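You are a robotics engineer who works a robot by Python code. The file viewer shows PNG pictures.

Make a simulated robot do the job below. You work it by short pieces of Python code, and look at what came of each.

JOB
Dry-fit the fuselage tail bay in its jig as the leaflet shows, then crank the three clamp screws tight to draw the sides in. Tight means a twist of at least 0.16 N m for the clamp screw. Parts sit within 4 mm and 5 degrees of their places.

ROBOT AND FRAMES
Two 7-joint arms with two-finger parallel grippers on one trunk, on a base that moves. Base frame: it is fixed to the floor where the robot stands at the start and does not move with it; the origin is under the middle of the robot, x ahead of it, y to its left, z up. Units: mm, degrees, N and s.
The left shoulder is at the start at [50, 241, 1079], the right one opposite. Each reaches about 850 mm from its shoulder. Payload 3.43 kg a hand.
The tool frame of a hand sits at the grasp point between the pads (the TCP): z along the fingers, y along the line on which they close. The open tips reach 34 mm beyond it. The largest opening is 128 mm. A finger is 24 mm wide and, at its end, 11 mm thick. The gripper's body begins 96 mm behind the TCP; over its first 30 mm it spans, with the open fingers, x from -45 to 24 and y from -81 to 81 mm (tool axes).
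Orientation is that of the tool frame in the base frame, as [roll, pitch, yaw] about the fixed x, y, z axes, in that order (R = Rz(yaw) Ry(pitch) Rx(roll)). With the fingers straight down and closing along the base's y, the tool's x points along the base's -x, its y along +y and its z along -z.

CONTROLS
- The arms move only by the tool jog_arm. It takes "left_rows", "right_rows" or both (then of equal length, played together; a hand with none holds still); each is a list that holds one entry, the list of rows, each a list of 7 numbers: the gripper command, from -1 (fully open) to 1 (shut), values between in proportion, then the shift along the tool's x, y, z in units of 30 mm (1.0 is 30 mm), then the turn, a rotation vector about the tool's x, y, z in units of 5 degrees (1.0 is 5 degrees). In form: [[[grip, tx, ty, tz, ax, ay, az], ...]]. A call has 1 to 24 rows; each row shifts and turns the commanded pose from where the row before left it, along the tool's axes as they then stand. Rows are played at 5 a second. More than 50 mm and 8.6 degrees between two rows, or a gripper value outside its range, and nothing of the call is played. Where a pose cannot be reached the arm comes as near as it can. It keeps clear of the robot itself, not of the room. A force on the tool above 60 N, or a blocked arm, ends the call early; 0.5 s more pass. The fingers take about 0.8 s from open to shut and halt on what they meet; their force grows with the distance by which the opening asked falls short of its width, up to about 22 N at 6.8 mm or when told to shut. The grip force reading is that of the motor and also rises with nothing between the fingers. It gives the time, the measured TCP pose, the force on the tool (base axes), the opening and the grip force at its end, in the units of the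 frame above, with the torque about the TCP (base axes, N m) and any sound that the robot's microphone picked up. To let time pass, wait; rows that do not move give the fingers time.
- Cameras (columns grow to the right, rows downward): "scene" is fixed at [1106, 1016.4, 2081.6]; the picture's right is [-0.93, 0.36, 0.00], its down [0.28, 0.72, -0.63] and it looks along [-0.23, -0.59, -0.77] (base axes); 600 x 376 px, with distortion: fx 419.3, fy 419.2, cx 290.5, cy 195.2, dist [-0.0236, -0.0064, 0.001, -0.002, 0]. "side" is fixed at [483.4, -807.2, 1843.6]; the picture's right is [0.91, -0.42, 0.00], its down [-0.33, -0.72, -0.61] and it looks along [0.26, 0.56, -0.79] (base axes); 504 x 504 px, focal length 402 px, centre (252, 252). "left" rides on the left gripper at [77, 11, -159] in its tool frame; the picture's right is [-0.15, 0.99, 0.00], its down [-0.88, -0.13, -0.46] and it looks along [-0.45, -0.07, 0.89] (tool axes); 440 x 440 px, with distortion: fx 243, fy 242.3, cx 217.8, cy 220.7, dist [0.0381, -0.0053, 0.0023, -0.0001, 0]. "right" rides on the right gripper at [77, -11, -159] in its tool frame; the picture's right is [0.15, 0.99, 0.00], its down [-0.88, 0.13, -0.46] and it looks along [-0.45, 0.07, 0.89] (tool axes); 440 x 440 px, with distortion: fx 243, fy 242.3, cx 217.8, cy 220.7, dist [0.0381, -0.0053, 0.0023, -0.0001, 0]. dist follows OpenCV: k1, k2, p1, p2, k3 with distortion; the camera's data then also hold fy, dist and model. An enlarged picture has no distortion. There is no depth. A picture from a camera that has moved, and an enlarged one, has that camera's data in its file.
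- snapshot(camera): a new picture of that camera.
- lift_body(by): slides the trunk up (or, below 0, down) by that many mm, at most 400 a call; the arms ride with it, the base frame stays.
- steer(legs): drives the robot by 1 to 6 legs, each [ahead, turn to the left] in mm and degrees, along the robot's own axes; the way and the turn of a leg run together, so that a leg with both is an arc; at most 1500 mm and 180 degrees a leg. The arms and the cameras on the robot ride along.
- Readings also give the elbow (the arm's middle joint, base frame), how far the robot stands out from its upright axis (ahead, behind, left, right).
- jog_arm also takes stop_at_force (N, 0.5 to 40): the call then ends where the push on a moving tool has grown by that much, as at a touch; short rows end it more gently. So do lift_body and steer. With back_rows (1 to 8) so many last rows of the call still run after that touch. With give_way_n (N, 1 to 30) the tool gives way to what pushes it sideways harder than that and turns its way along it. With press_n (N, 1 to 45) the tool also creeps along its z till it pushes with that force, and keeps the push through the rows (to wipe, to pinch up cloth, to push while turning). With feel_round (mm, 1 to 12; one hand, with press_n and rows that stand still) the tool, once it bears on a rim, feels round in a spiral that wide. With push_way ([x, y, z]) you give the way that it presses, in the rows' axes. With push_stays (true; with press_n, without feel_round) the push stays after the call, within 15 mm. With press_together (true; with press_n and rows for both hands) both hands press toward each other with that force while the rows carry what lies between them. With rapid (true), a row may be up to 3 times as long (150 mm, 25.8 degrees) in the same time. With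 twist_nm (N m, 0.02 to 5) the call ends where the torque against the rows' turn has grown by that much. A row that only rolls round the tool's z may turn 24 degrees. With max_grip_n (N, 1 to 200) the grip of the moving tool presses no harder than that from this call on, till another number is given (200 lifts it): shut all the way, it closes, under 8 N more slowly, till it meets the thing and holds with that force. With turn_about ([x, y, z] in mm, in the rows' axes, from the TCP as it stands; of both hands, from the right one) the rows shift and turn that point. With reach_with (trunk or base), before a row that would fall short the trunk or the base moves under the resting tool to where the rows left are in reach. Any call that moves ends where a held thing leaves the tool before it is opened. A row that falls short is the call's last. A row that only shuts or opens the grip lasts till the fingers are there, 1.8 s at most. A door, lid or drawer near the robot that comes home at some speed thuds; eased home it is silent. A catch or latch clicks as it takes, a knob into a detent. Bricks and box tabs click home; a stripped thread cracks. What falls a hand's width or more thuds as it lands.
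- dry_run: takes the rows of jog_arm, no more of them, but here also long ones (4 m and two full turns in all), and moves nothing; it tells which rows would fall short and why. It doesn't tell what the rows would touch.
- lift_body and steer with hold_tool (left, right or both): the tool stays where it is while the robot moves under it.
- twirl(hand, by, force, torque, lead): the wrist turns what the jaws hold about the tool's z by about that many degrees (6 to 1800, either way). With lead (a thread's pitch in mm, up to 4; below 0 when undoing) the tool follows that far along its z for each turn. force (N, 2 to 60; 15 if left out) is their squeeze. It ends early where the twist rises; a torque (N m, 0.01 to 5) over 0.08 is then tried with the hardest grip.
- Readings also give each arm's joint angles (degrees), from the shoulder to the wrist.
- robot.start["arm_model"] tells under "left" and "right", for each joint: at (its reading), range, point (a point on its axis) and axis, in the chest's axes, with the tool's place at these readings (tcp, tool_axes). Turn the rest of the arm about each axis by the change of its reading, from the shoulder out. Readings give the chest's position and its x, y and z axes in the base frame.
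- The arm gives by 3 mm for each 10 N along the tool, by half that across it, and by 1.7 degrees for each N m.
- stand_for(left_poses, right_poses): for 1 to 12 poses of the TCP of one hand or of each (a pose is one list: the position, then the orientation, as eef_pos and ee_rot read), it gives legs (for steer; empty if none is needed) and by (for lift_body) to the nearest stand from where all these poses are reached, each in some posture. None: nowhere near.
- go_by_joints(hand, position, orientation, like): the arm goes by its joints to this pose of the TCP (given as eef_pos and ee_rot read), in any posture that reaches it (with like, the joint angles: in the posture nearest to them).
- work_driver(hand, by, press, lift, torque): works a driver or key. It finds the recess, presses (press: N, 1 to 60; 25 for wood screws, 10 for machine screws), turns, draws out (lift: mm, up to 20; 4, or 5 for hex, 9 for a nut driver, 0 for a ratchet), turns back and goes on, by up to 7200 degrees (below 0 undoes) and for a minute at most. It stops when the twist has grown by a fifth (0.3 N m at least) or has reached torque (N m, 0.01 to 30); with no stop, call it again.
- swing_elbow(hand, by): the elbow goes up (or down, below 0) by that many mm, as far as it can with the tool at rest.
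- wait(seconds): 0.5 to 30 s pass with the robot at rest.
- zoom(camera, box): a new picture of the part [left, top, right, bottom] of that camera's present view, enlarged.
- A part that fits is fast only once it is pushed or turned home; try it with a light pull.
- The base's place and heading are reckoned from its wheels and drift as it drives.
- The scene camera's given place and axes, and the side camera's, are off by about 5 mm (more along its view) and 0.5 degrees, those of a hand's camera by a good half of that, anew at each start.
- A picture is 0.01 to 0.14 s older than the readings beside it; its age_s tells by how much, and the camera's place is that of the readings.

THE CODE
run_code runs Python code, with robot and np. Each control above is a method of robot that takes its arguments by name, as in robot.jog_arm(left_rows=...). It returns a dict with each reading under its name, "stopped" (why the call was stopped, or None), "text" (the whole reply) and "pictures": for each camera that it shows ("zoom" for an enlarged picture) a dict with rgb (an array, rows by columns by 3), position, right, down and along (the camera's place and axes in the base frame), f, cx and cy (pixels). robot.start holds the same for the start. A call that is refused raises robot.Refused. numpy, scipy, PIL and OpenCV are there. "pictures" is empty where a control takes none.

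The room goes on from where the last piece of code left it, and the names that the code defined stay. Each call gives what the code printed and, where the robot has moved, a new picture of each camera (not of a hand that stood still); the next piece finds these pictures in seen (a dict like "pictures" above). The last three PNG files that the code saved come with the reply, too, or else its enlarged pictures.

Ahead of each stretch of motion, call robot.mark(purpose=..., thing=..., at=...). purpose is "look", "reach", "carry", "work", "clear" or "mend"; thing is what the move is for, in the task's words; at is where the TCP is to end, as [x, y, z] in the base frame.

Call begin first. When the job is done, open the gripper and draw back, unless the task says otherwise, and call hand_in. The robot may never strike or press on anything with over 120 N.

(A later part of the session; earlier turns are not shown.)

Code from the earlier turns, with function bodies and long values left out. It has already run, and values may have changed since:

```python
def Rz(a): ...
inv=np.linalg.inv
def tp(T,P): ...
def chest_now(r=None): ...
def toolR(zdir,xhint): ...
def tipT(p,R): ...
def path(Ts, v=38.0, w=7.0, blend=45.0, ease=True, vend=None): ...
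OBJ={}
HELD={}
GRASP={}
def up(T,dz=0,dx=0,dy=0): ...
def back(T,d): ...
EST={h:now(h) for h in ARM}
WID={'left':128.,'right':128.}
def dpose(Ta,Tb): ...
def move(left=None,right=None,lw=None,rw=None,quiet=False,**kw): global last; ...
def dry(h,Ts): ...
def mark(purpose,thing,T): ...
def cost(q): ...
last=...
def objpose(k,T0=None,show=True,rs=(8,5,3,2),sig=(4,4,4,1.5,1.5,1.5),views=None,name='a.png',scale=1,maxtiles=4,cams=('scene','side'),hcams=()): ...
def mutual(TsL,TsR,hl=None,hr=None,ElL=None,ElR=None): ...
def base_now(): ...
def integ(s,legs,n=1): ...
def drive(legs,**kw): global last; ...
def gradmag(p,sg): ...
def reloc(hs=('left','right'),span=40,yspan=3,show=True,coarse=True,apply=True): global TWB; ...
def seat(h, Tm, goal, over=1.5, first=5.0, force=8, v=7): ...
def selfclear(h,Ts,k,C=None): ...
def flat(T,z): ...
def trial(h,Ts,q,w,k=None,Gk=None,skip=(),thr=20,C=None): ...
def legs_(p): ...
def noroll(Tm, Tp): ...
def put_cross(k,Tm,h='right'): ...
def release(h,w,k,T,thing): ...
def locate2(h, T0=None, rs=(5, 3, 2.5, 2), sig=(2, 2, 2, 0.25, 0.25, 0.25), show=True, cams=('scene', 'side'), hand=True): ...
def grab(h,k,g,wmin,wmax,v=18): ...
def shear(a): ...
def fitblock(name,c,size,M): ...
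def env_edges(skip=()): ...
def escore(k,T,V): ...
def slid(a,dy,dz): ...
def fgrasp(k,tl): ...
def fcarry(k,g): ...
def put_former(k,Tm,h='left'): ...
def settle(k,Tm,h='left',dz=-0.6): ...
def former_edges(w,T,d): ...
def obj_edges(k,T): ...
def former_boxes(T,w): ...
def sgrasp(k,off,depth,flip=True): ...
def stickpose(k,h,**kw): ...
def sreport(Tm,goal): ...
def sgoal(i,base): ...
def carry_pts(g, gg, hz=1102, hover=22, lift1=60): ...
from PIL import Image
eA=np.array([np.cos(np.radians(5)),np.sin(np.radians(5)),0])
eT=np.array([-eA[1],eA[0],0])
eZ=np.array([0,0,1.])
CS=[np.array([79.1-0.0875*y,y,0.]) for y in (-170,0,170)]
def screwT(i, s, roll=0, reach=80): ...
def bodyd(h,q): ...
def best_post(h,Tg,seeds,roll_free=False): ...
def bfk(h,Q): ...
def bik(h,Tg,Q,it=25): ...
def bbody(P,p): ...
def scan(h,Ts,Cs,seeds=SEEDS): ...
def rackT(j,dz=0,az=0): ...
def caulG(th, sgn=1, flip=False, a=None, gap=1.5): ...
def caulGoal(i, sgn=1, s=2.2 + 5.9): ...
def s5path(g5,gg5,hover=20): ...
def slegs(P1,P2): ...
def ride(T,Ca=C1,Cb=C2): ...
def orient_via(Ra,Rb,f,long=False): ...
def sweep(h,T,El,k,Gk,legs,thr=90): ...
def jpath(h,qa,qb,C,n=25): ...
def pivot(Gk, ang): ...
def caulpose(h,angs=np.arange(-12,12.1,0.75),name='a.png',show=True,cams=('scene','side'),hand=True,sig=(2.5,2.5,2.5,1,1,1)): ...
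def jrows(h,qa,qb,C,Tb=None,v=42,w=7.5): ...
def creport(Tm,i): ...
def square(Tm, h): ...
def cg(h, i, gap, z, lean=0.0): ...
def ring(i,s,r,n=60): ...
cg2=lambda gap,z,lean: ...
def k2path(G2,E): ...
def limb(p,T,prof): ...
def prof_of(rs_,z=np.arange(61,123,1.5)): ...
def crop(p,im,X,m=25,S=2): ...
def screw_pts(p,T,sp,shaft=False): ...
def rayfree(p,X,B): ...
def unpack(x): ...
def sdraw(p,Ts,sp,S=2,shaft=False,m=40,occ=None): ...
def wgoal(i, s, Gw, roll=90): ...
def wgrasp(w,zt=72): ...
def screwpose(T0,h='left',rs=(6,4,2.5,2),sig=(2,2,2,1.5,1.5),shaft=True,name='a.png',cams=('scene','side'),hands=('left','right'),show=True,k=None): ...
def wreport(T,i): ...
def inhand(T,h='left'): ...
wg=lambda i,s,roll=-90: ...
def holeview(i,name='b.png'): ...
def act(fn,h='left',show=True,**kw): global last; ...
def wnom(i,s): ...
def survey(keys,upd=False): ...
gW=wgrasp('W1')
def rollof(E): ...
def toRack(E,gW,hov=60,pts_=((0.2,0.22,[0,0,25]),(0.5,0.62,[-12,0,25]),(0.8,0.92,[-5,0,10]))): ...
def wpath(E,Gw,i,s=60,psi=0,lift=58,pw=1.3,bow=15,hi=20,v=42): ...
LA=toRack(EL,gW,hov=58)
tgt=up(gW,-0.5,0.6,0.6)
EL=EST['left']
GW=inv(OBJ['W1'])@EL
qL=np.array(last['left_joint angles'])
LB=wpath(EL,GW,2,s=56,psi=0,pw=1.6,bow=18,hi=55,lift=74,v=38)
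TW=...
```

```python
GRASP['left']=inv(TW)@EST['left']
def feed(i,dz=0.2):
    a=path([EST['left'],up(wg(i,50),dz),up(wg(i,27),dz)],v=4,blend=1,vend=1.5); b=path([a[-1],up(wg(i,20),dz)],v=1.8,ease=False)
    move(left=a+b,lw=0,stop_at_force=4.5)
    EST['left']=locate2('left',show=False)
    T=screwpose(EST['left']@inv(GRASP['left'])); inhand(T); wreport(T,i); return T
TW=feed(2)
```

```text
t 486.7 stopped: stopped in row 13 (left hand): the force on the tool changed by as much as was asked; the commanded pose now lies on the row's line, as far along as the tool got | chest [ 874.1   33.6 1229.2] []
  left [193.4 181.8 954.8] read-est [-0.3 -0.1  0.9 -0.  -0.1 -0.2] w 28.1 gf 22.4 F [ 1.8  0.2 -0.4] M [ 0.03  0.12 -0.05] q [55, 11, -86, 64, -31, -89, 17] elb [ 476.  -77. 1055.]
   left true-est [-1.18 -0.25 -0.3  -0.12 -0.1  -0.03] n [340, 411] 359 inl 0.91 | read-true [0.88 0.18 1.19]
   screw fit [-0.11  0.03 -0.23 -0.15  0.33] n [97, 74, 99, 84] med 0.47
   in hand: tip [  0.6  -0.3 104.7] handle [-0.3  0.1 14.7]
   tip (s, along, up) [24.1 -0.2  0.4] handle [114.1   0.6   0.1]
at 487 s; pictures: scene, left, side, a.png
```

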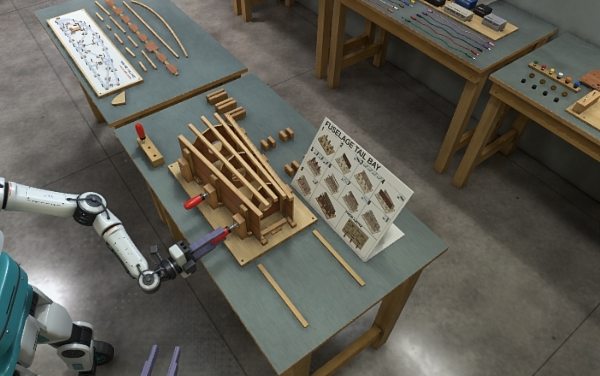

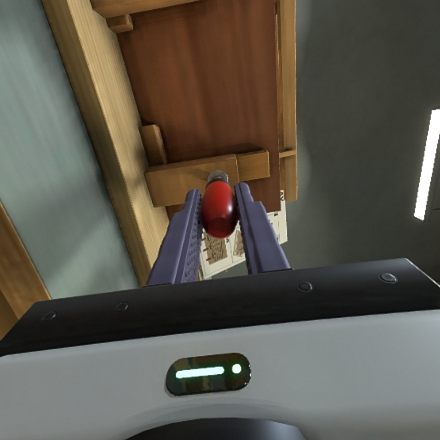

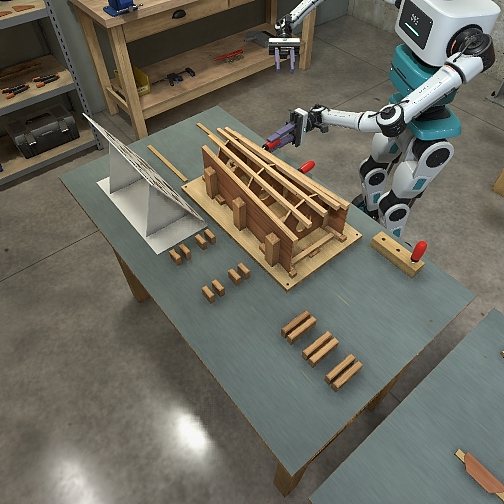

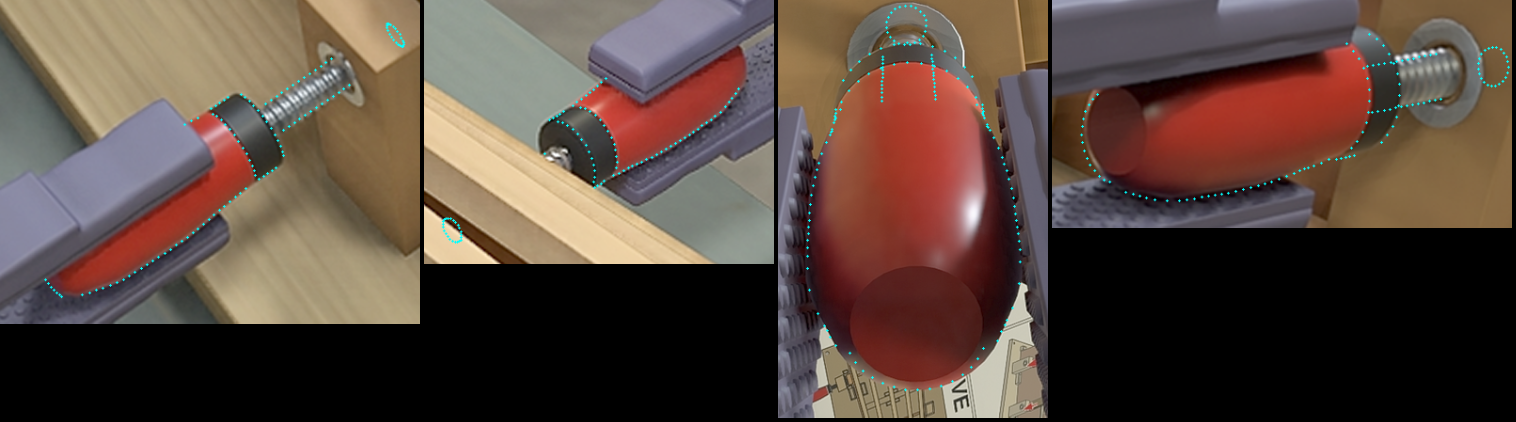

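```python
GRASP['left']=inv(TW)@EST['left']
mark('work','clamp screw',wg(2,12))
act(robot.jog_arm,left_rows=[[[1,0,0,0,0,0,4.2]]*8],press_n=5,twist_nm=0.15)
EST['left']=locate2('left',show=False)
TW=screwpose(EST['left']@inv(GRASP['left'])); inhand(TW); wreport(TW,2)
```

```text
t: 488.9
left_wrist_force: [5.8, -1.6, 0.9]
left_ft_torque: [0.09, -0.07, -0.06]
left_width: 27.9
left_grip_force: 21.5
left_joint angles: [72.0, 7.7, -118.2, 63.5, -2.1, -93.7, -133.4]
left joints allow a turn about the tool's z of: [50.0, -340.0]
   moved (tool axes) [-1.  -0.9  1.8] rot [ -0.   -0.2 168.2]
   left true-est [ 0.12 -1.04  0.75  0.13  0.13 -0.19] n [403, 385] 633 inl 0.92 | read-true [0.76 1.23 0.44]
   screw fit [ 0.02 -0.14  0.44  0.43  0.39] n [99, 73, 103, 87] med 0.51
   in hand: tip [  0.1   0.2 104.3] handle [-0.   0.  14.3]
   tip (s, along, up) [22.8  0.9  0.4] handle [112.8   0.3  -0.2]
at 489 s; pictures: scene, left, side, a.png
```

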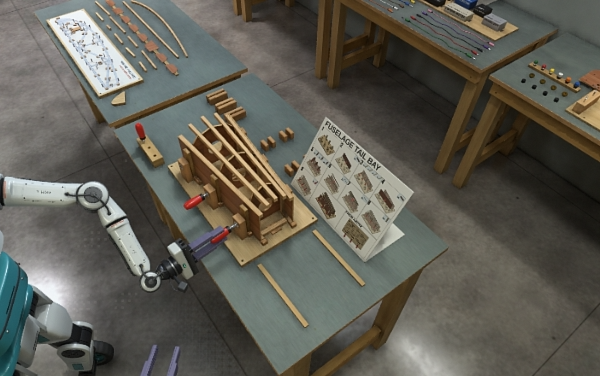

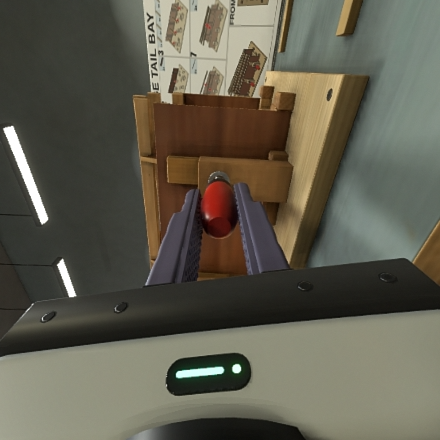

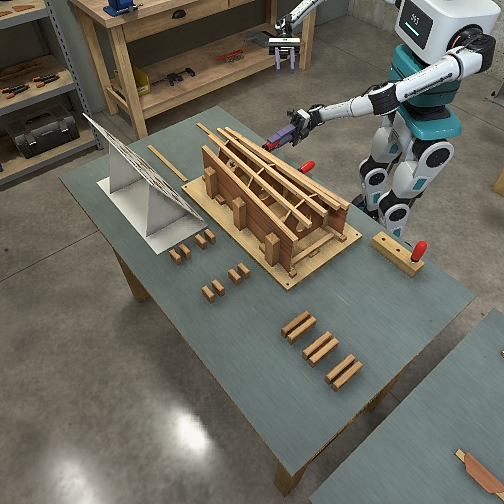

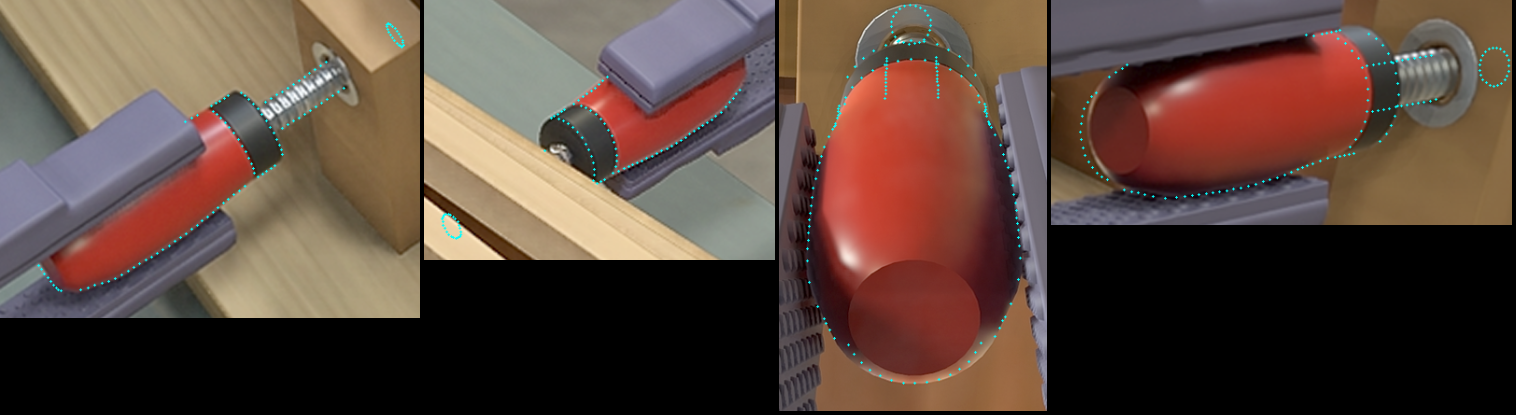

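```python
def crank(i,k,torque=0.23):
    for by in (1800,720):
        act(robot.twirl,hand='left',by=by,force=18,torque=torque,lead=3)
        if last['stopped']: break
    EST['left']=locate2('left',show=False)
    T=screwpose(wnom(i,12),k=k); inhand(T); wreport(T,i)
    objpose('A',maxtiles=6,rs=(5,3,2.5,2),sig=(3,2,.3,.5,.5,.5),show=False); return T
TW=crank(2,'W1')
```

```text
t: 555.4
left_wrist_force: [0.3, 0.0, 0.3]
left_mean force: [0.01, -0.06, 0.19]
left_ft_torque: [0.03, 0.0, -0.01]
left_width: 43.3
left_grip_force: 0.0
left_joint angles: [63.9, 10.7, -102.3, 62.0, -16.7, -90.7, -172.5]
fingers rolled: 1110.0
strokes: 7
   moved (tool axes) [-0.8 -1.4  8.4] rot [ 0.1 -0.1 30.4]
t: 577.2
left_wrist_force: [0.2, 0.3, 1.3]
left_mean force: [0.21, -0.23, -0.04]
left_ft_torque: [-0.02, -0.02, 0.02]
left_width: 44.4
left_grip_force: 0.1
left_joint angles: [51.3, 10.7, -78.5, 61.6, -37.5, -84.6, -101.9]
fingers rolled: 134.0
strokes: 3
stopped: the twist at the wrist rose to the torque asked for
   moved (tool axes) [0.7 1.1 2.7] rot [  0.1   0.  -81.9]
   left true-est [ 1.31  1.    0.22  0.03 -0.07 -0.09] n [478, 415] 880 inl 0.91 | read-true [-0.55  0.22  0.2 ]
   screw fit [ 0.58  0.07  0.3  -0.63  0.48] n [122, 64, 96, 65] med 0.48
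   in hand: tip [ -1.8  -0.1 105. ] handle [ 0.4  0.  15. ]
   tip (s, along, up) [12.3 -0.  -0.6] handle [102.3   0.7   0.4]
n [497, 473] med|res| 0.31 inl 0.90
   A meas-pred [ 0.12  0.05  0.11  0.02 -0.08 -0.01] pos [ 78.74  -0.28 879.18] rpy [  -0.01    1.02 -174.99]
at 577 s; pictures: scene, left, side, a.png
```

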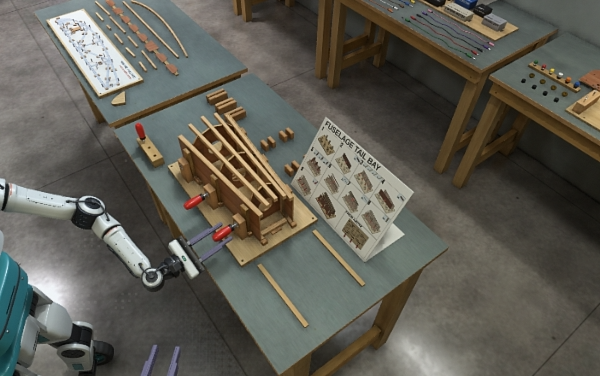

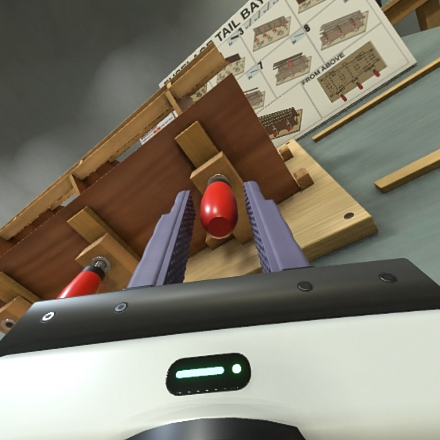

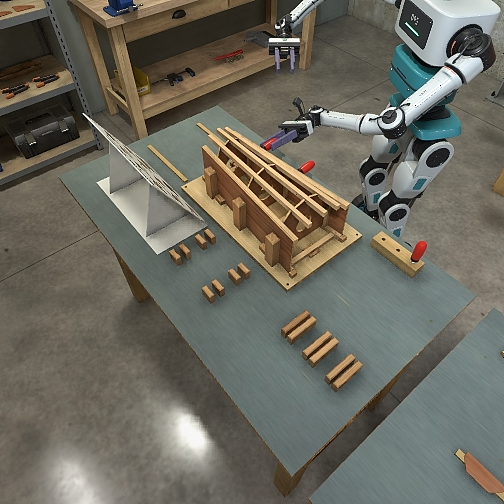

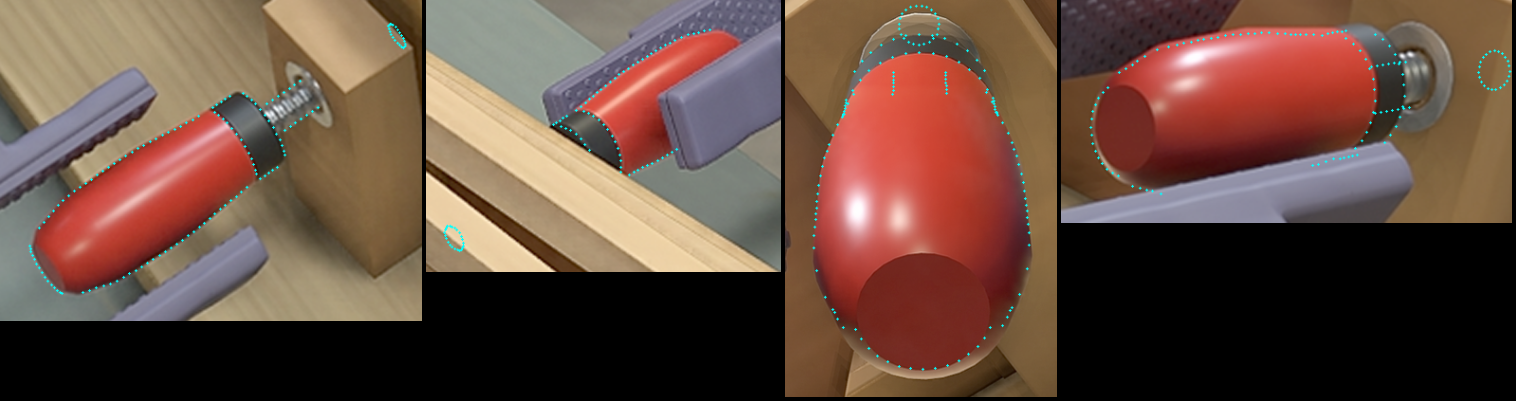

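```python
OBJ['W1']=TW; del HELD['left']
EL=EST['left']; qL=np.array(last['left_joint angles']); CF=chest_now()
gW=wgrasp('W2'); GW=inv(OBJ['W2'])@gW
LA=toRack(EL,gW,hov=58,pts_=((0.15,0.2,[5,0,45]),(0.4,0.6,[0,0,55]),(0.75,0.92,[-3,0,25]))); q1,El=trial('left',LA+[gW],qL,46,thr=50,skip=('table',))
LB=wpath(gW,GW,0,s=56,psi=15,pw=1.3,bow=8,hi=15,lift=74,v=38); q2,El=trial('left',LB,q1,28,k='W2',Gk=GW,thr=50,skip=('table','srack'))
dry('left',LA); dry('left',LA[2::3]+[gW]+LB[1::2]+[LB[-1],wgoal(0,12,GW,-90)])
Image.new('RGB',(8,8)).save('a.png')
```

```text
left rows 26 maxerr 0.3 margin [ 78.  34.  67.   5. 110.   1.  58.] end q [  76.   59.  -27.   12.   39.  -92. -112.] elbow z min 1023
   near: fing-W1 4.4@0, fing-W2 8.7@25, fing-srack 32.1@25, fing-W0 33.5@6, fing-jig 49.2@0
left rows 18 maxerr 0.0 margin [85. 31. 18. 10. 69. 14. 59.] end q [  67.   67. -126.  116.  -34.  -99.   43.] elbow z min 1167
   near: held-fpost0 11.9@15, held-K2 42.5@15
dry: every row is in reach
dry: every row is in reach
at 577 s; pictures: scene, side, a.png
```

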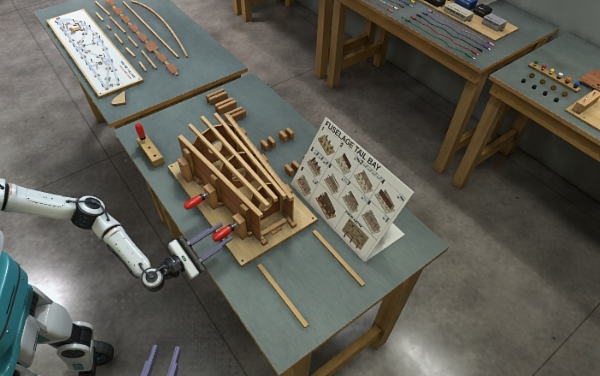

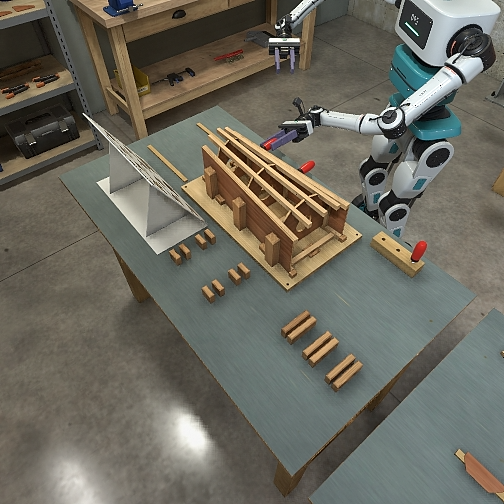

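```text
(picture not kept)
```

```python
mark('reach','clamp screw',gW)
move(left=LA,lw=46)
EST['left']=locate2('left',show=False); print(dpose(gW,EST['left']))
Image.new('RGB',(8,8)).save('a.png')
```

```text
t 583.3 stopped: None | chest [ 874.7   33.1 1231.8] []
  left [ 181.3 -444.9 1027.5] read-est [ 1.3  0.3  2.8  0.1 -0.1 -0.2] w 46.2 gf 0.1 F [ 0.7 -0.1  0.2] M [-0.03  0.01 -0.03] q [83, 60, -32, 16, 38, -100, -111] elb [ 452. -317. 1229.]
   left true-est [ 1.08  0.66  1.49  0.05 -0.28 -0.07] n [392, 301] 77 inl 0.91 | read-true [ 0.26 -0.39  1.27]
[ 1.08  0.66 59.49  0.05 -0.28 -0.07]
at 583 s; pictures: scene, left, side, a.png
```

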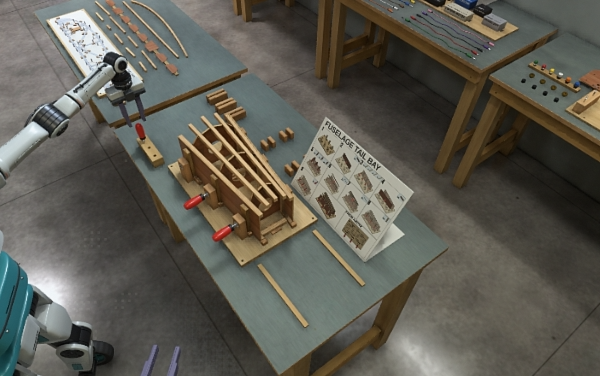

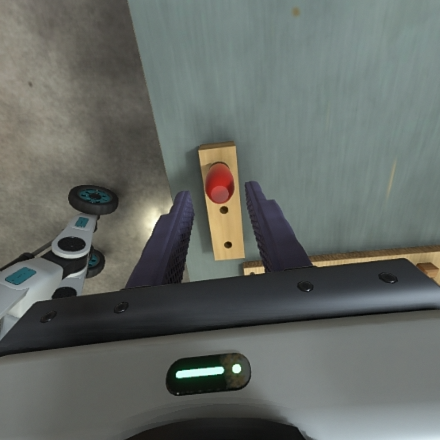

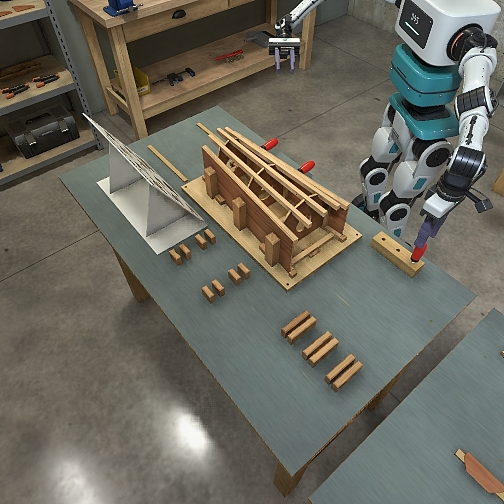

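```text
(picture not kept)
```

```python
tgt=up(gW,0,0.5,0.3)
move(left=path([EST['left'],up(tgt,45),tgt],v=16,blend=5),lw=46)
EST['left']=locate2('left',show=False); print(dpose(gW,EST['left']))
Image.new('RGB',(8,8)).save('a.png')
```

```text
t 584.7 stopped: None | chest [ 874.8   33.  1231.8] []
  left [ 180.8 -446.8  967.6] read-est [ 0.4 -2.   0.9 -0.1  0.7 -0.2] w 46.2 gf 0.1 F [-0.1  0.1  0.4] M [-0.01  0.02  0.01] q [70, 61, -27, 19, 44, -94, -110] elb [ 457. -321. 1194.]
   left true-est [-0.03 -1.89  1.12 -0.16  0.44 -0.  ] n [398, 300] 51 inl 0.96 | read-true [ 0.43 -0.1  -0.26]
[ 0.47 -1.59  1.12 -0.16  0.44 -0.  ]
at 585 s; pictures: scene, left, side, a.png
```

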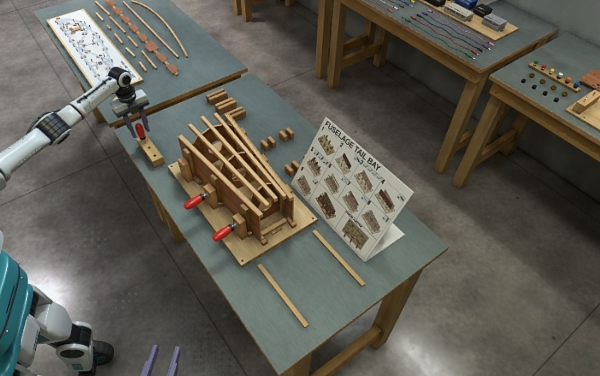

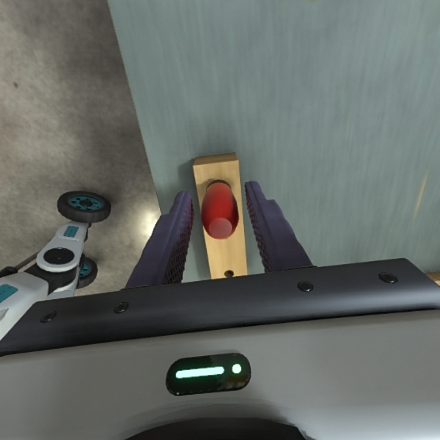

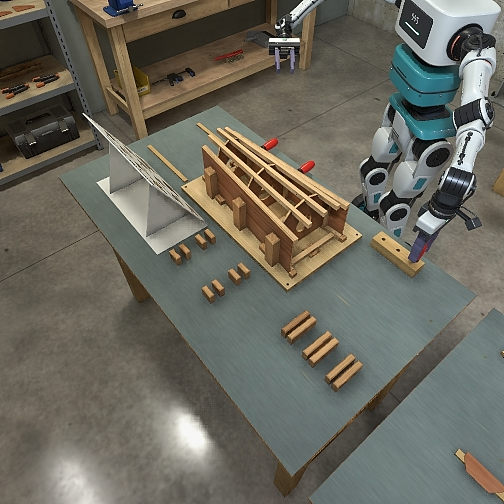

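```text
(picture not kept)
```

```python
tgt=up(gW,0,0.1,-0.4); qL=np.array(last['left_joint angles'])
LB=wpath(tgt,GW,0,s=57,psi=15,pw=1.3,bow=14,hi=15,lift=74,v=36)
print([(tp(T@inv(GW),[0,0,0])-OBJ['W2'][:3,3]).round(1).tolist() for T in LB[:5]])
q2,El=trial('left',LB,qL,28,k='W2',Gk=GW,thr=50,skip=('table','srack'))
if dry('left',[tgt]+LB+[wgoal(0,12,GW,-90)]):
    move(left=[tgt,tgt],lw=[40,34],quiet=True); move(left=[tgt],lw=0)
    if 25<last['left_width']<31:
        HELD['left']='W2'; GRASP['left']=GW.copy(); mark('carry','clamp screw',wgoal(0,24,GW,-90))
        move(left=LB,lw=0)
        EST['left']=locate2('left',show=False); wreport(EST['left']@inv(GRASP['left']),0)
        TW=screwpose(EST['left']@inv(GRASP['left'])); inhand(TW); wreport(TW,0); holeview(0)
```

```text
[[0.1, -0.4, 14.9], [0.1, -0.4, 49.2], [0.6, 10.5, 74.6], [1.8, 39.6, 82.8], [2.2, 65.0, 87.8]]
left rows 18 maxerr 0.0 margin [37.  9. 95. 10. 88. 10. 60.] end q [-13. -14.  27. 116. -21.  -9. -75.] elbow z min 927
   near: held-fpost0 13.1@17, held-K2 43.7@17
dry: every row is in reach
t 586.2 stopped: None | chest [ 874.8   33.1 1231.8] []
  left [ 179.2 -445.   965.9] read-est [-0.8  0.5 -0.8  0.  -0.1  0.4] w 27.9 gf 22.0 F [0.1 1.1 0.1] M [ 0.02 -0.03  0.02] q [76, 59, -29, 12, 41, -92, -112] elb [ 449. -314. 1209.]
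t 590.6 stopped: None | chest [ 873.6   32.5 1225.8] []
  left [ 255.3 -154.5  953. ] read-est [-1.   1.3 -0.8  0.2  0.  -0.1] w 27.9 gf 21.7 F [-0.5 -0.8 -0.5] M [-0.01 -0.01 -0.03] q [64, 68, -121, 116, -35, -98, 41] elb [ 487. -349. 1159.]
   left true-est [-1.37  1.79 -1.1   0.14 -0.04  0.08] n [421, 353] 644 inl 0.90 | read-true [ 0.32 -0.51  0.34]
   tip (s, along, up) [55.8  1.8 -1.2] handle [145.8   1.9  -1.1]
   screw fit [ 0.05 -1.    1.33 -0.41 -0.27] n [111, 104, 118, 123] med 0.48
   in hand: tip [  1.6  -0.4 104.7] handle [ 0.9  0.  14.7]
   tip (s, along, up) [57.1  0.2 -1.6] handle [147.1   1.   -1.1]
at 591 s; pictures: scene, left, side, a.png, b.png
```

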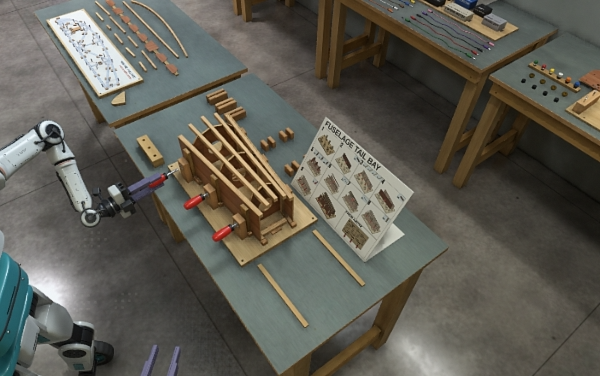

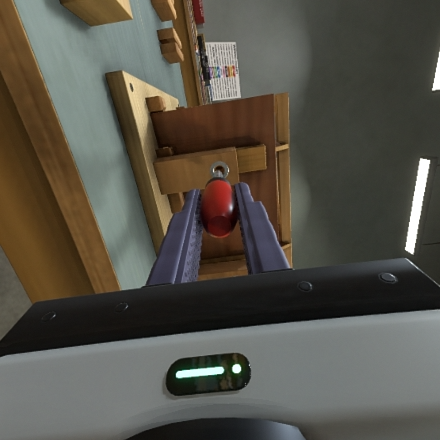

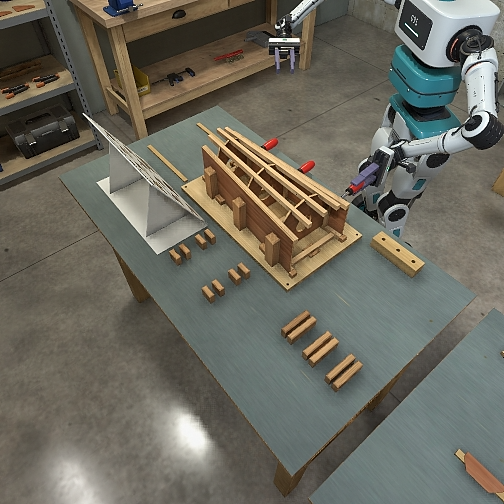

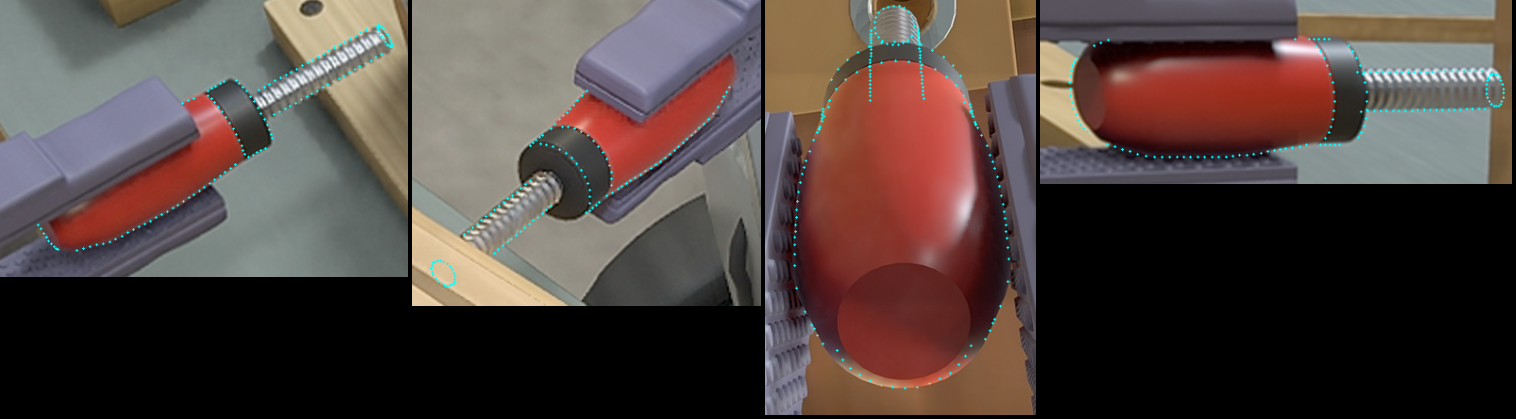

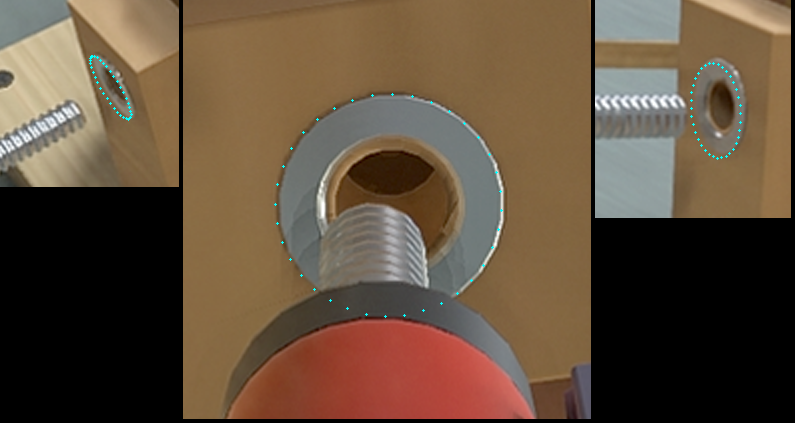

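```python
GRASP['left']=inv(TW)@EST['left']
Gc=GRASP['left'].copy(); Gc[:2,3]*=0.35
a=path([EST['left'],up(wg(0,50),0.1),up(wg(0,40),0.1),up(wgoal(0,27,Gc,-90),0.1)],v=4,blend=1,vend=1.5); b=path([a[-1],up(wgoal(0,20,Gc,-90),0.1)],v=1.8,ease=False)
move(left=a+b,lw=0,stop_at_force=4.5)
EST['left']=locate2('left',show=False)
TW=screwpose(EST['left']@inv(GRASP['left'])); inhand(TW); wreport(TW,0)
```

```text
t 593.7 stopped: stopped in row 13 (left hand): the force on the tool changed by as much as was asked; the commanded pose now lies on the row's line, as far along as the tool got | chest [ 873.6   32.5 1225.8] []
  left [ 223.2 -157.1  954.2] read-est [ 0.3 -0.4  0.4  0.1  0.1 -0.2] w 28.0 gf 22.0 F [ 1.4  0.1 -1.6] M [ 0.03 -0.05 -0.06] q [66, 68, -120, 111, -34, -91, 42] elb [ 485. -352. 1162.]
   left true-est [-0.6  -0.97 -0.19 -0.    0.11  0.09] n [387, 386] 550 inl 0.92 | read-true [0.92 0.55 0.56]
   screw fit [-0.06 -0.05 -0.19 -0.58  0.22] n [101, 76, 103, 102] med 0.56
   in hand: tip [  2.4   0.  104.8] handle [ 0.8  0.  14.9]
   tip (s, along, up) [24.  -0.3  0.2] handle [114.    0.4  -0. ]
at 594 s; pictures: scene, left, side, a.png
```

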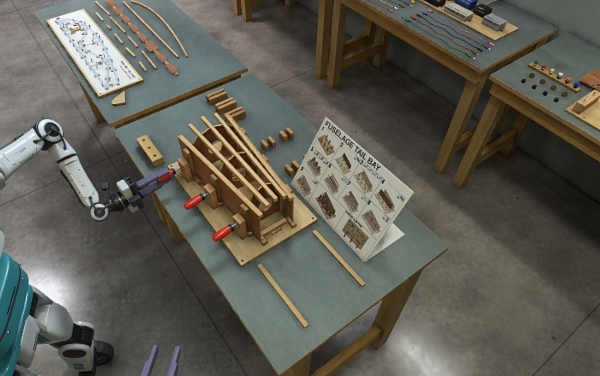

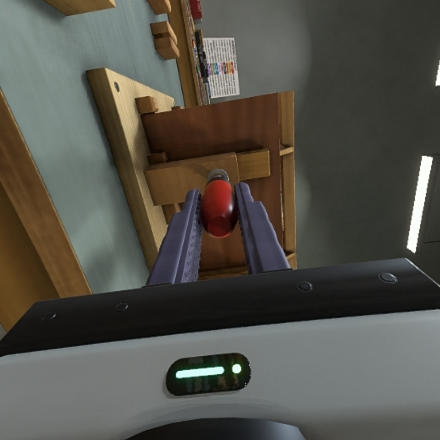

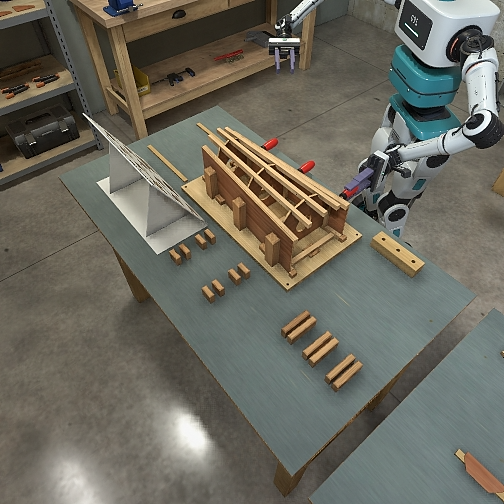

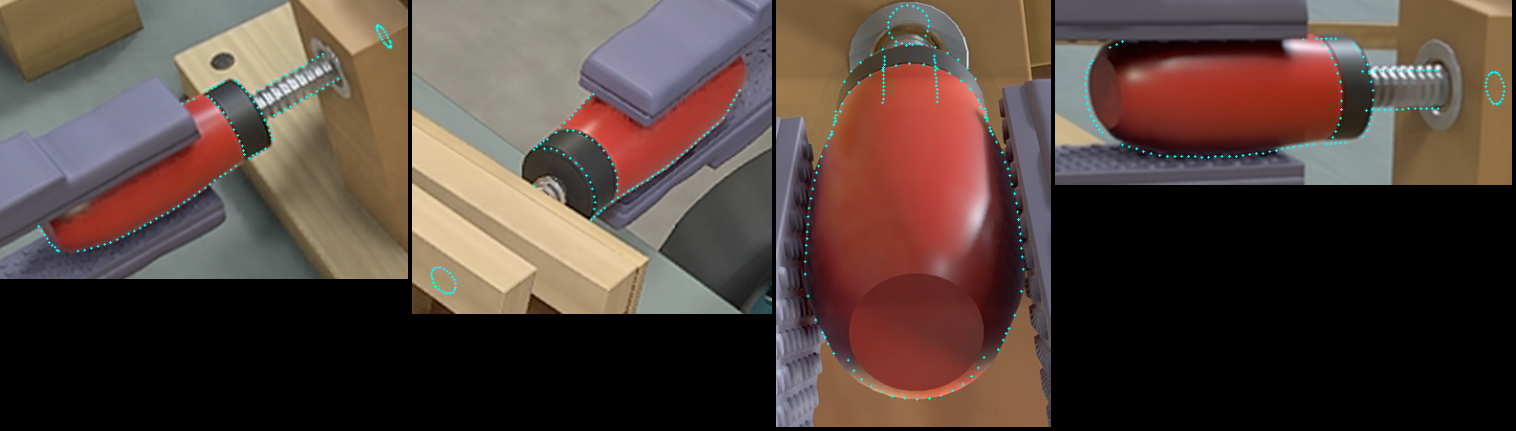

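```python
GRASP['left']=inv(TW)@EST['left']
mark('work','clamp screw',wg(0,12))
act(robot.jog_arm,left_rows=[[[1,0,0,0,0,0,4.5]]*8],press_n=5,twist_nm=0.15)
EST['left']=locate2('left',show=False)
TW=screwpose(wnom(0,22.5)); inhand(TW); wreport(TW,0)
print('tool axis vs hole', [((tp(EST['left'],[0,0,z])-CS[0]-954*eZ)@np.column_stack([eA,eT,eZ])).round(1) for z in (105,15)])
```

```text
t: 596.1
left_wrist_force: [3.9, -2.1, -0.4]
left_ft_torque: [0.14, -0.28, 0.01]
left_width: 28.0
left_grip_force: 22.1
left_joint angles: [85.0, 60.7, -144.5, 111.2, -25.3, -96.8, -128.4]
left joints allow a turn about the tool's z of: [40.0, -320.0]
   moved (tool axes) [1.  0.3 1.5] rot [  -1.1    0.3 -179.8]
   left true-est [-0.16 -0.92 -0.25  0.11 -0.04 -0.36] n [403, 427] 366 inl 0.93 | read-true [1.07 1.47 0.81]
   screw fit [ 0.37 -0.31  0.1   0.24 -0.07] n [102, 74, 102, 92] med 0.49
   in hand: tip [  0.9  -0.4 104.5] handle [ 1.1  0.1 14.5]
   tip (s, along, up) [22.6  0.5  0.2] handle [112.6   0.3  -0.2]
tool axis vs hole [array([22.1, -0.5, -0.4]), array([112.1,  -0.8,  -0.3])]
at 596 s; pictures: scene, left, side, a.png
```

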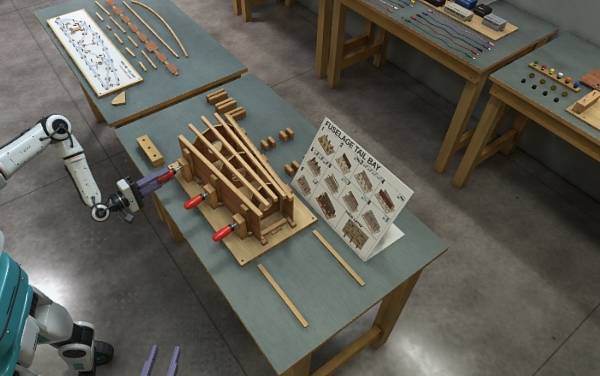

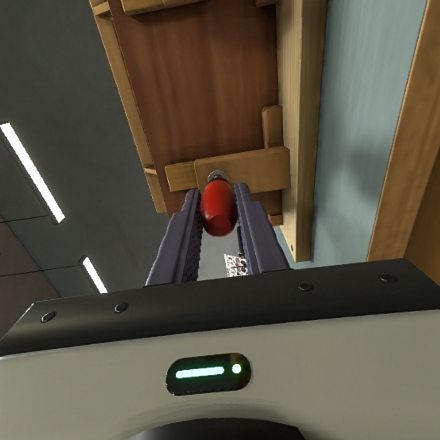

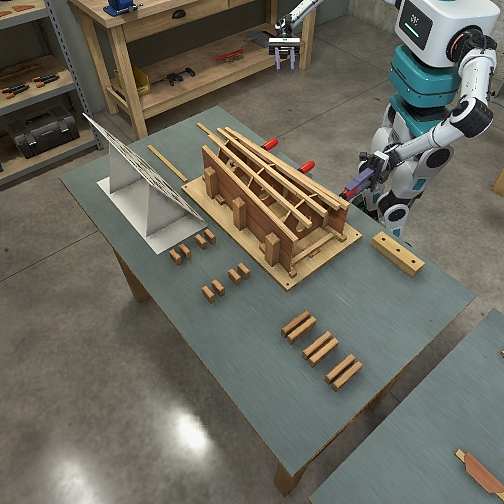

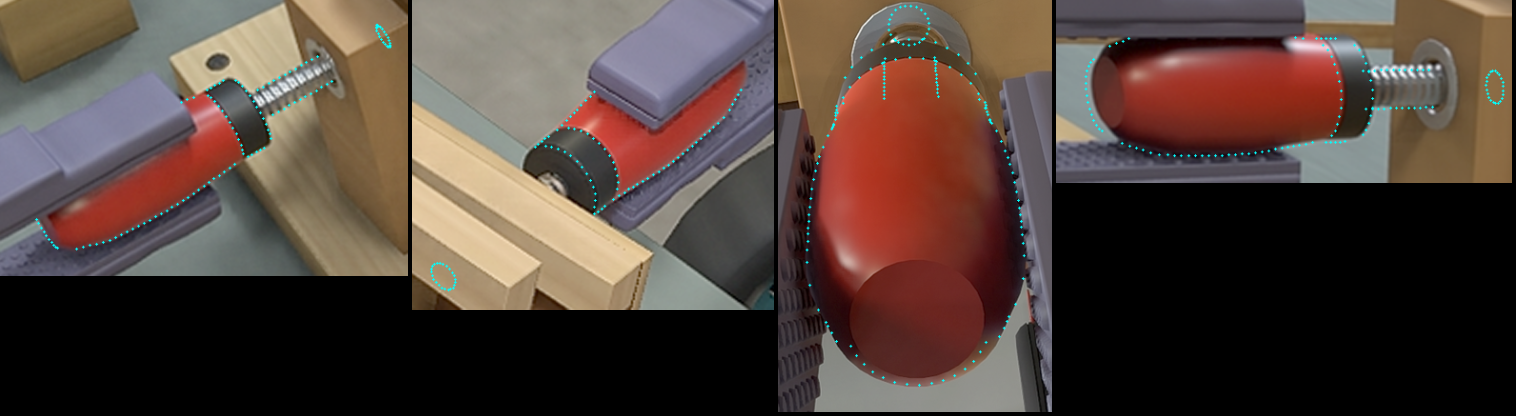

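```python
TW=crank(0,'W2')
```

```text
t: 663.0
left_wrist_force: [-0.1, -0.4, 0.3]
left_mean force: [0.09, 0.27, -1.2]
left_ft_torque: [0.0, -0.01, -0.02]
left_width: 44.3
left_grip_force: 0.0
left_joint angles: [22.0, 68.6, -65.4, 109.9, -42.6, -79.3, -172.1]
fingers rolled: 1100.0
strokes: 7
   moved (tool axes) [-0.4 -1.2  8.4] rot [-0.2  0.2 20.6]
t: 684.8
left_wrist_force: [0.5, -0.8, 0.4]
left_mean force: [-0.01, -0.06, 0.11]
left_ft_torque: [0.0, 0.04, 0.0]
left_width: 44.3
left_grip_force: 0.1
left_joint angles: [8.8, 65.5, -48.4, 109.9, -45.3, -74.5, -94.4]
fingers rolled: 113.0
strokes: 3
stopped: the twist at the wrist rose to the torque asked for
   moved (tool axes) [0.7 0.5 1.8] rot [ -0.3  -0.2 -82.5]
   left true-est [ 0.18  0.93 -0.06  0.02  0.06  0.02] n [481, 409] 592 inl 0.93 | read-true [0.89 0.53 0.87]
   screw fit [ 0.44 -0.05 -0.1  -0.61  0.44] n [123, 67, 97, 78] med 0.44
   in hand: tip [ -0.3  -0.9 105.3] handle [ 0.2  0.2 15.3]
   tip (s, along, up) [11.9 -0.1 -0.6] handle [101.9   0.6   0.3]
n [498, 471] med|res| 0.29 inl 0.87
   A meas-pred [-0.02  0.01  0.03 -0.01 -0.   -0.04] pos [ 78.6   -0.31 879.1 ] rpy [   0.02    0.95 -175.02]
at 685 s; pictures: scene, left, side, a.png
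```

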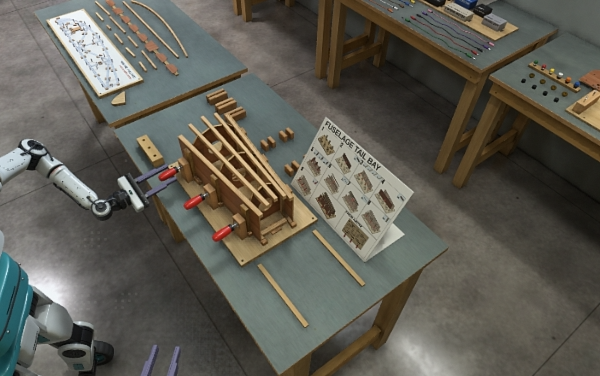

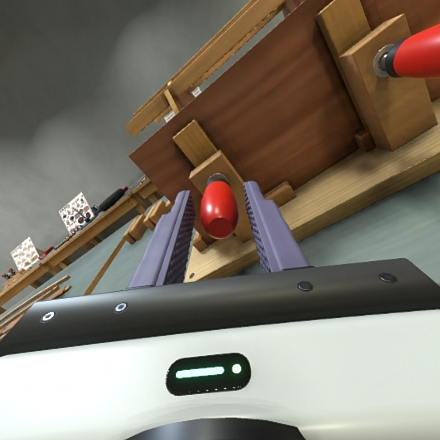

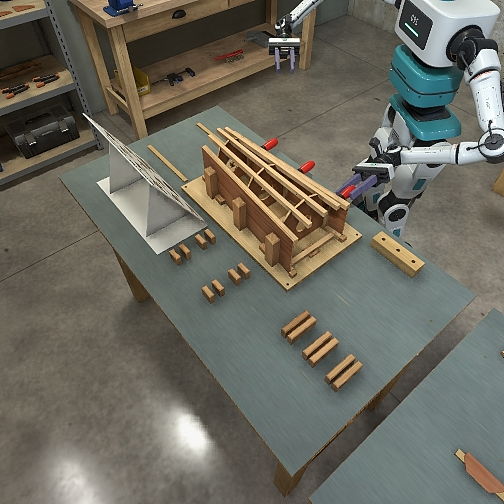

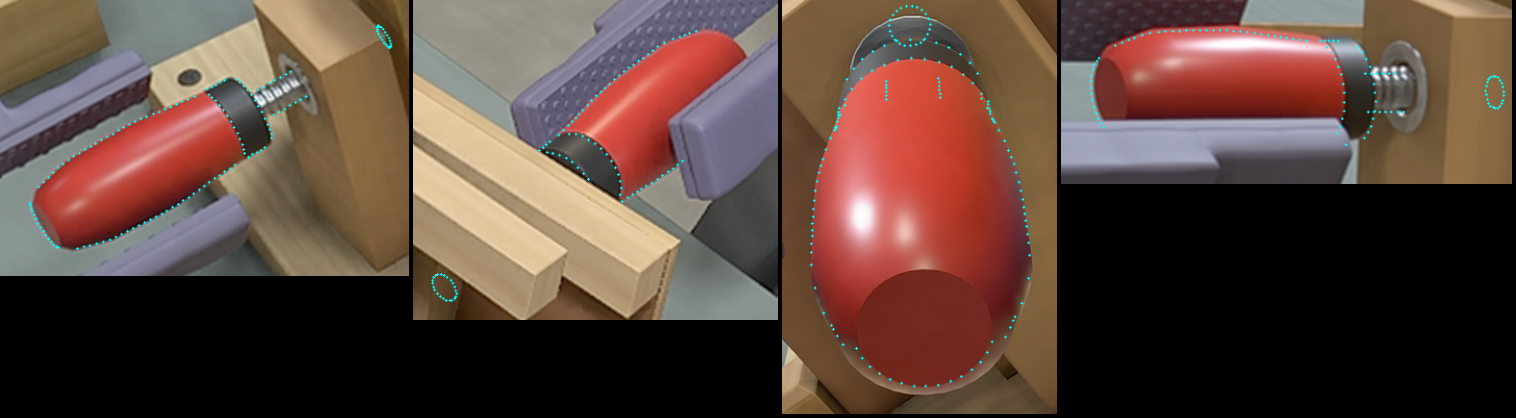

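```python
OBJ['W2']=TW; del HELD['left']
EL=EST['left']; qL=np.array(last['left_joint angles']); CF=chest_now(); r0=rollof(EL)
def onscrew(i,r): return tipT(CS[i]+(12+72)*eA+0.4*eT+953.9*eZ,toolR(-eA,eZ)@Rz(-90+r))
g_=onscrew(1,r0-15)
LA=path([EL,back(EL,76),back(g_,76),back(g_,58)],v=36,w=7,blend=14)
q1,El=trial('left',LA+[g_],qL,46,thr=30,skip=('table',))
if dry('left',LA+[g_,onscrew(1,r0+30)]):
    mark('reach','clamp screw',g_)
    move(left=LA,lw=46)
    EST['left']=locate2('left',show=False); print(dpose(g_,EST['left']))
    T=screwpose(OBJ['W0'],k='W0'); wreport(T,1); inhand(T)
```

```text
left rows 10 maxerr 0.0 margin [ 68.  57.  94.  23. 108.  29.  69.] end q [  23.   34.  -50.   96.  -51.  -76. -100.] elbow z min 976
   near: fing-W2 3.8@1, fing-W0 6.2@9
dry: every row is in reach
t 687.0 stopped: None | chest [ 874.1   33.5 1226.8] []
  left [252.5  17.7 955.9] read-est [-1.9  1.9  2.  -0.1  0.4  0.1] w 46.5 gf 0.0 F [0.3 0.2 0.1] M [ 0.    0.   -0.01] q [19, 34, -53, 104, -56, -84, -102] elb [ 559. -253.  978.]
   left true-est [-1.54  1.36 -0.01 -0.08  0.5   0.03] n [476, 512] 1062 inl 0.89 | read-true [-0.32  0.59  2.05]
[56.24  6.42 -0.01 -0.08  0.5   0.03]
   screw fit [-0.07  0.15 -0.05  0.14 -0.27] n [122, 83, 99, 100] med 0.48
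   tip (s, along, up) [12.1 -0.  -0.1] handle [102.1   0.5   0.5]
   in hand: tip [ -2.   -1.4 162.5] handle [-0.5 -1.2 72.5]
at 687 s; pictures: scene, left, side, a.png
```

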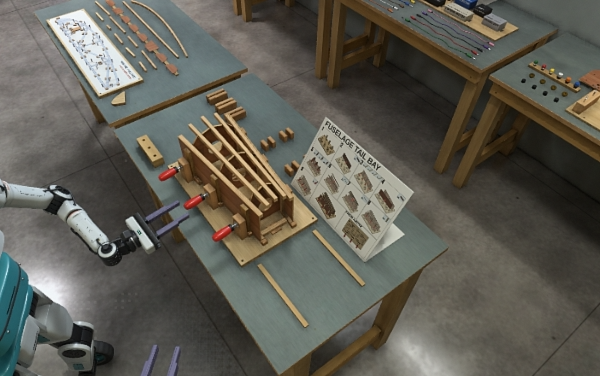

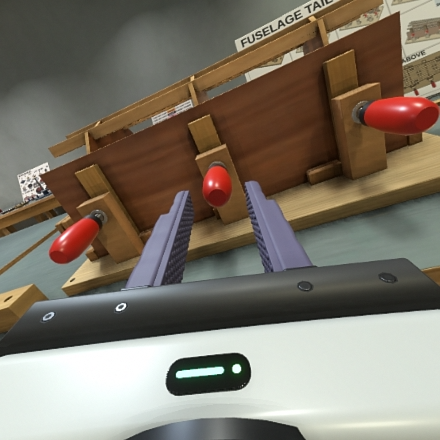

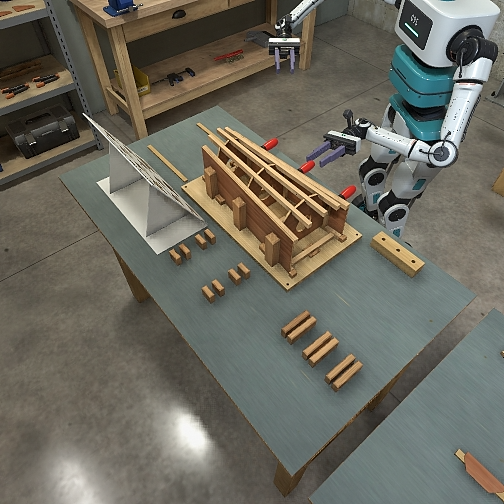

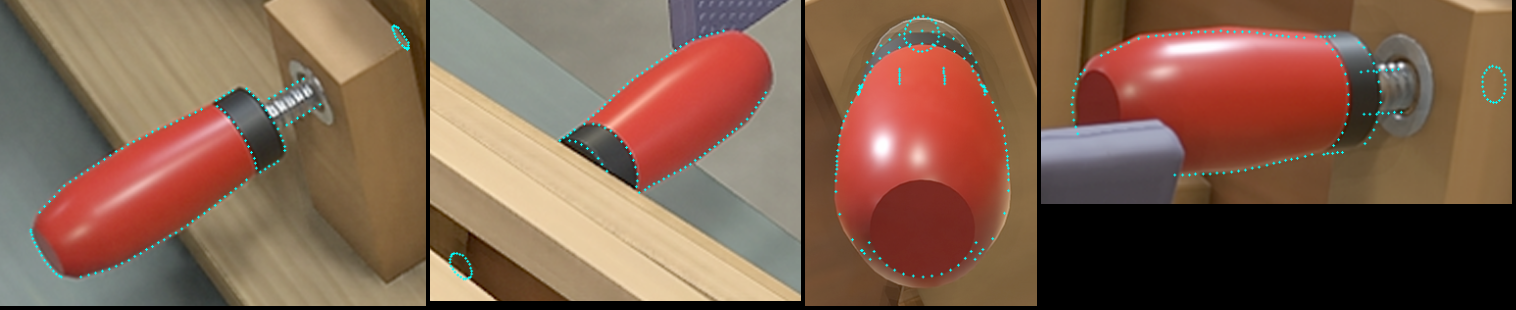

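```python
tgt=up(g_,0.2,0,0.4)
move(left=path([EST['left'],back(tgt,42),tgt],v=16,blend=5),lw=42)
EST['left']=locate2('left',show=False); print(dpose(g_,EST['left']))
T=screwpose(OBJ['W0'],k='W0',show=False); inhand(T); Image.new('RGB',(8,8)).save('a.png')
```

```text
t 688.6 stopped: None | chest [ 874.1   33.6 1226.3] []
  left [197.8   9.6 954.1] read-est [ 1.2 -1.5  0.  -0.2 -0.3  0.1] w 42.3 gf 0.1 F [-0.4 -0.2  0.6] M [ 0.01 -0.01  0.01] q [24, 35, -51, 96, -50, -77, -100] elb [ 537. -248.  993.]
   left true-est [ 0.85 -0.87 -0.41 -0.03 -0.24  0.12] n [445, 466] 1078 inl 0.91 | read-true [ 0.36 -0.61  0.45]
[ 0.85 -0.47 -0.21 -0.03 -0.24  0.12]
   screw fit [-0.07  0.09  0.08 -0.18 -0.23] n [122, 67, 102, 71] med 0.52
   in hand: tip [  0.1   0.3 106.6] handle [ 0.9  0.5 16.6]
at 689 s; pictures: scene, left, side, a.png
```

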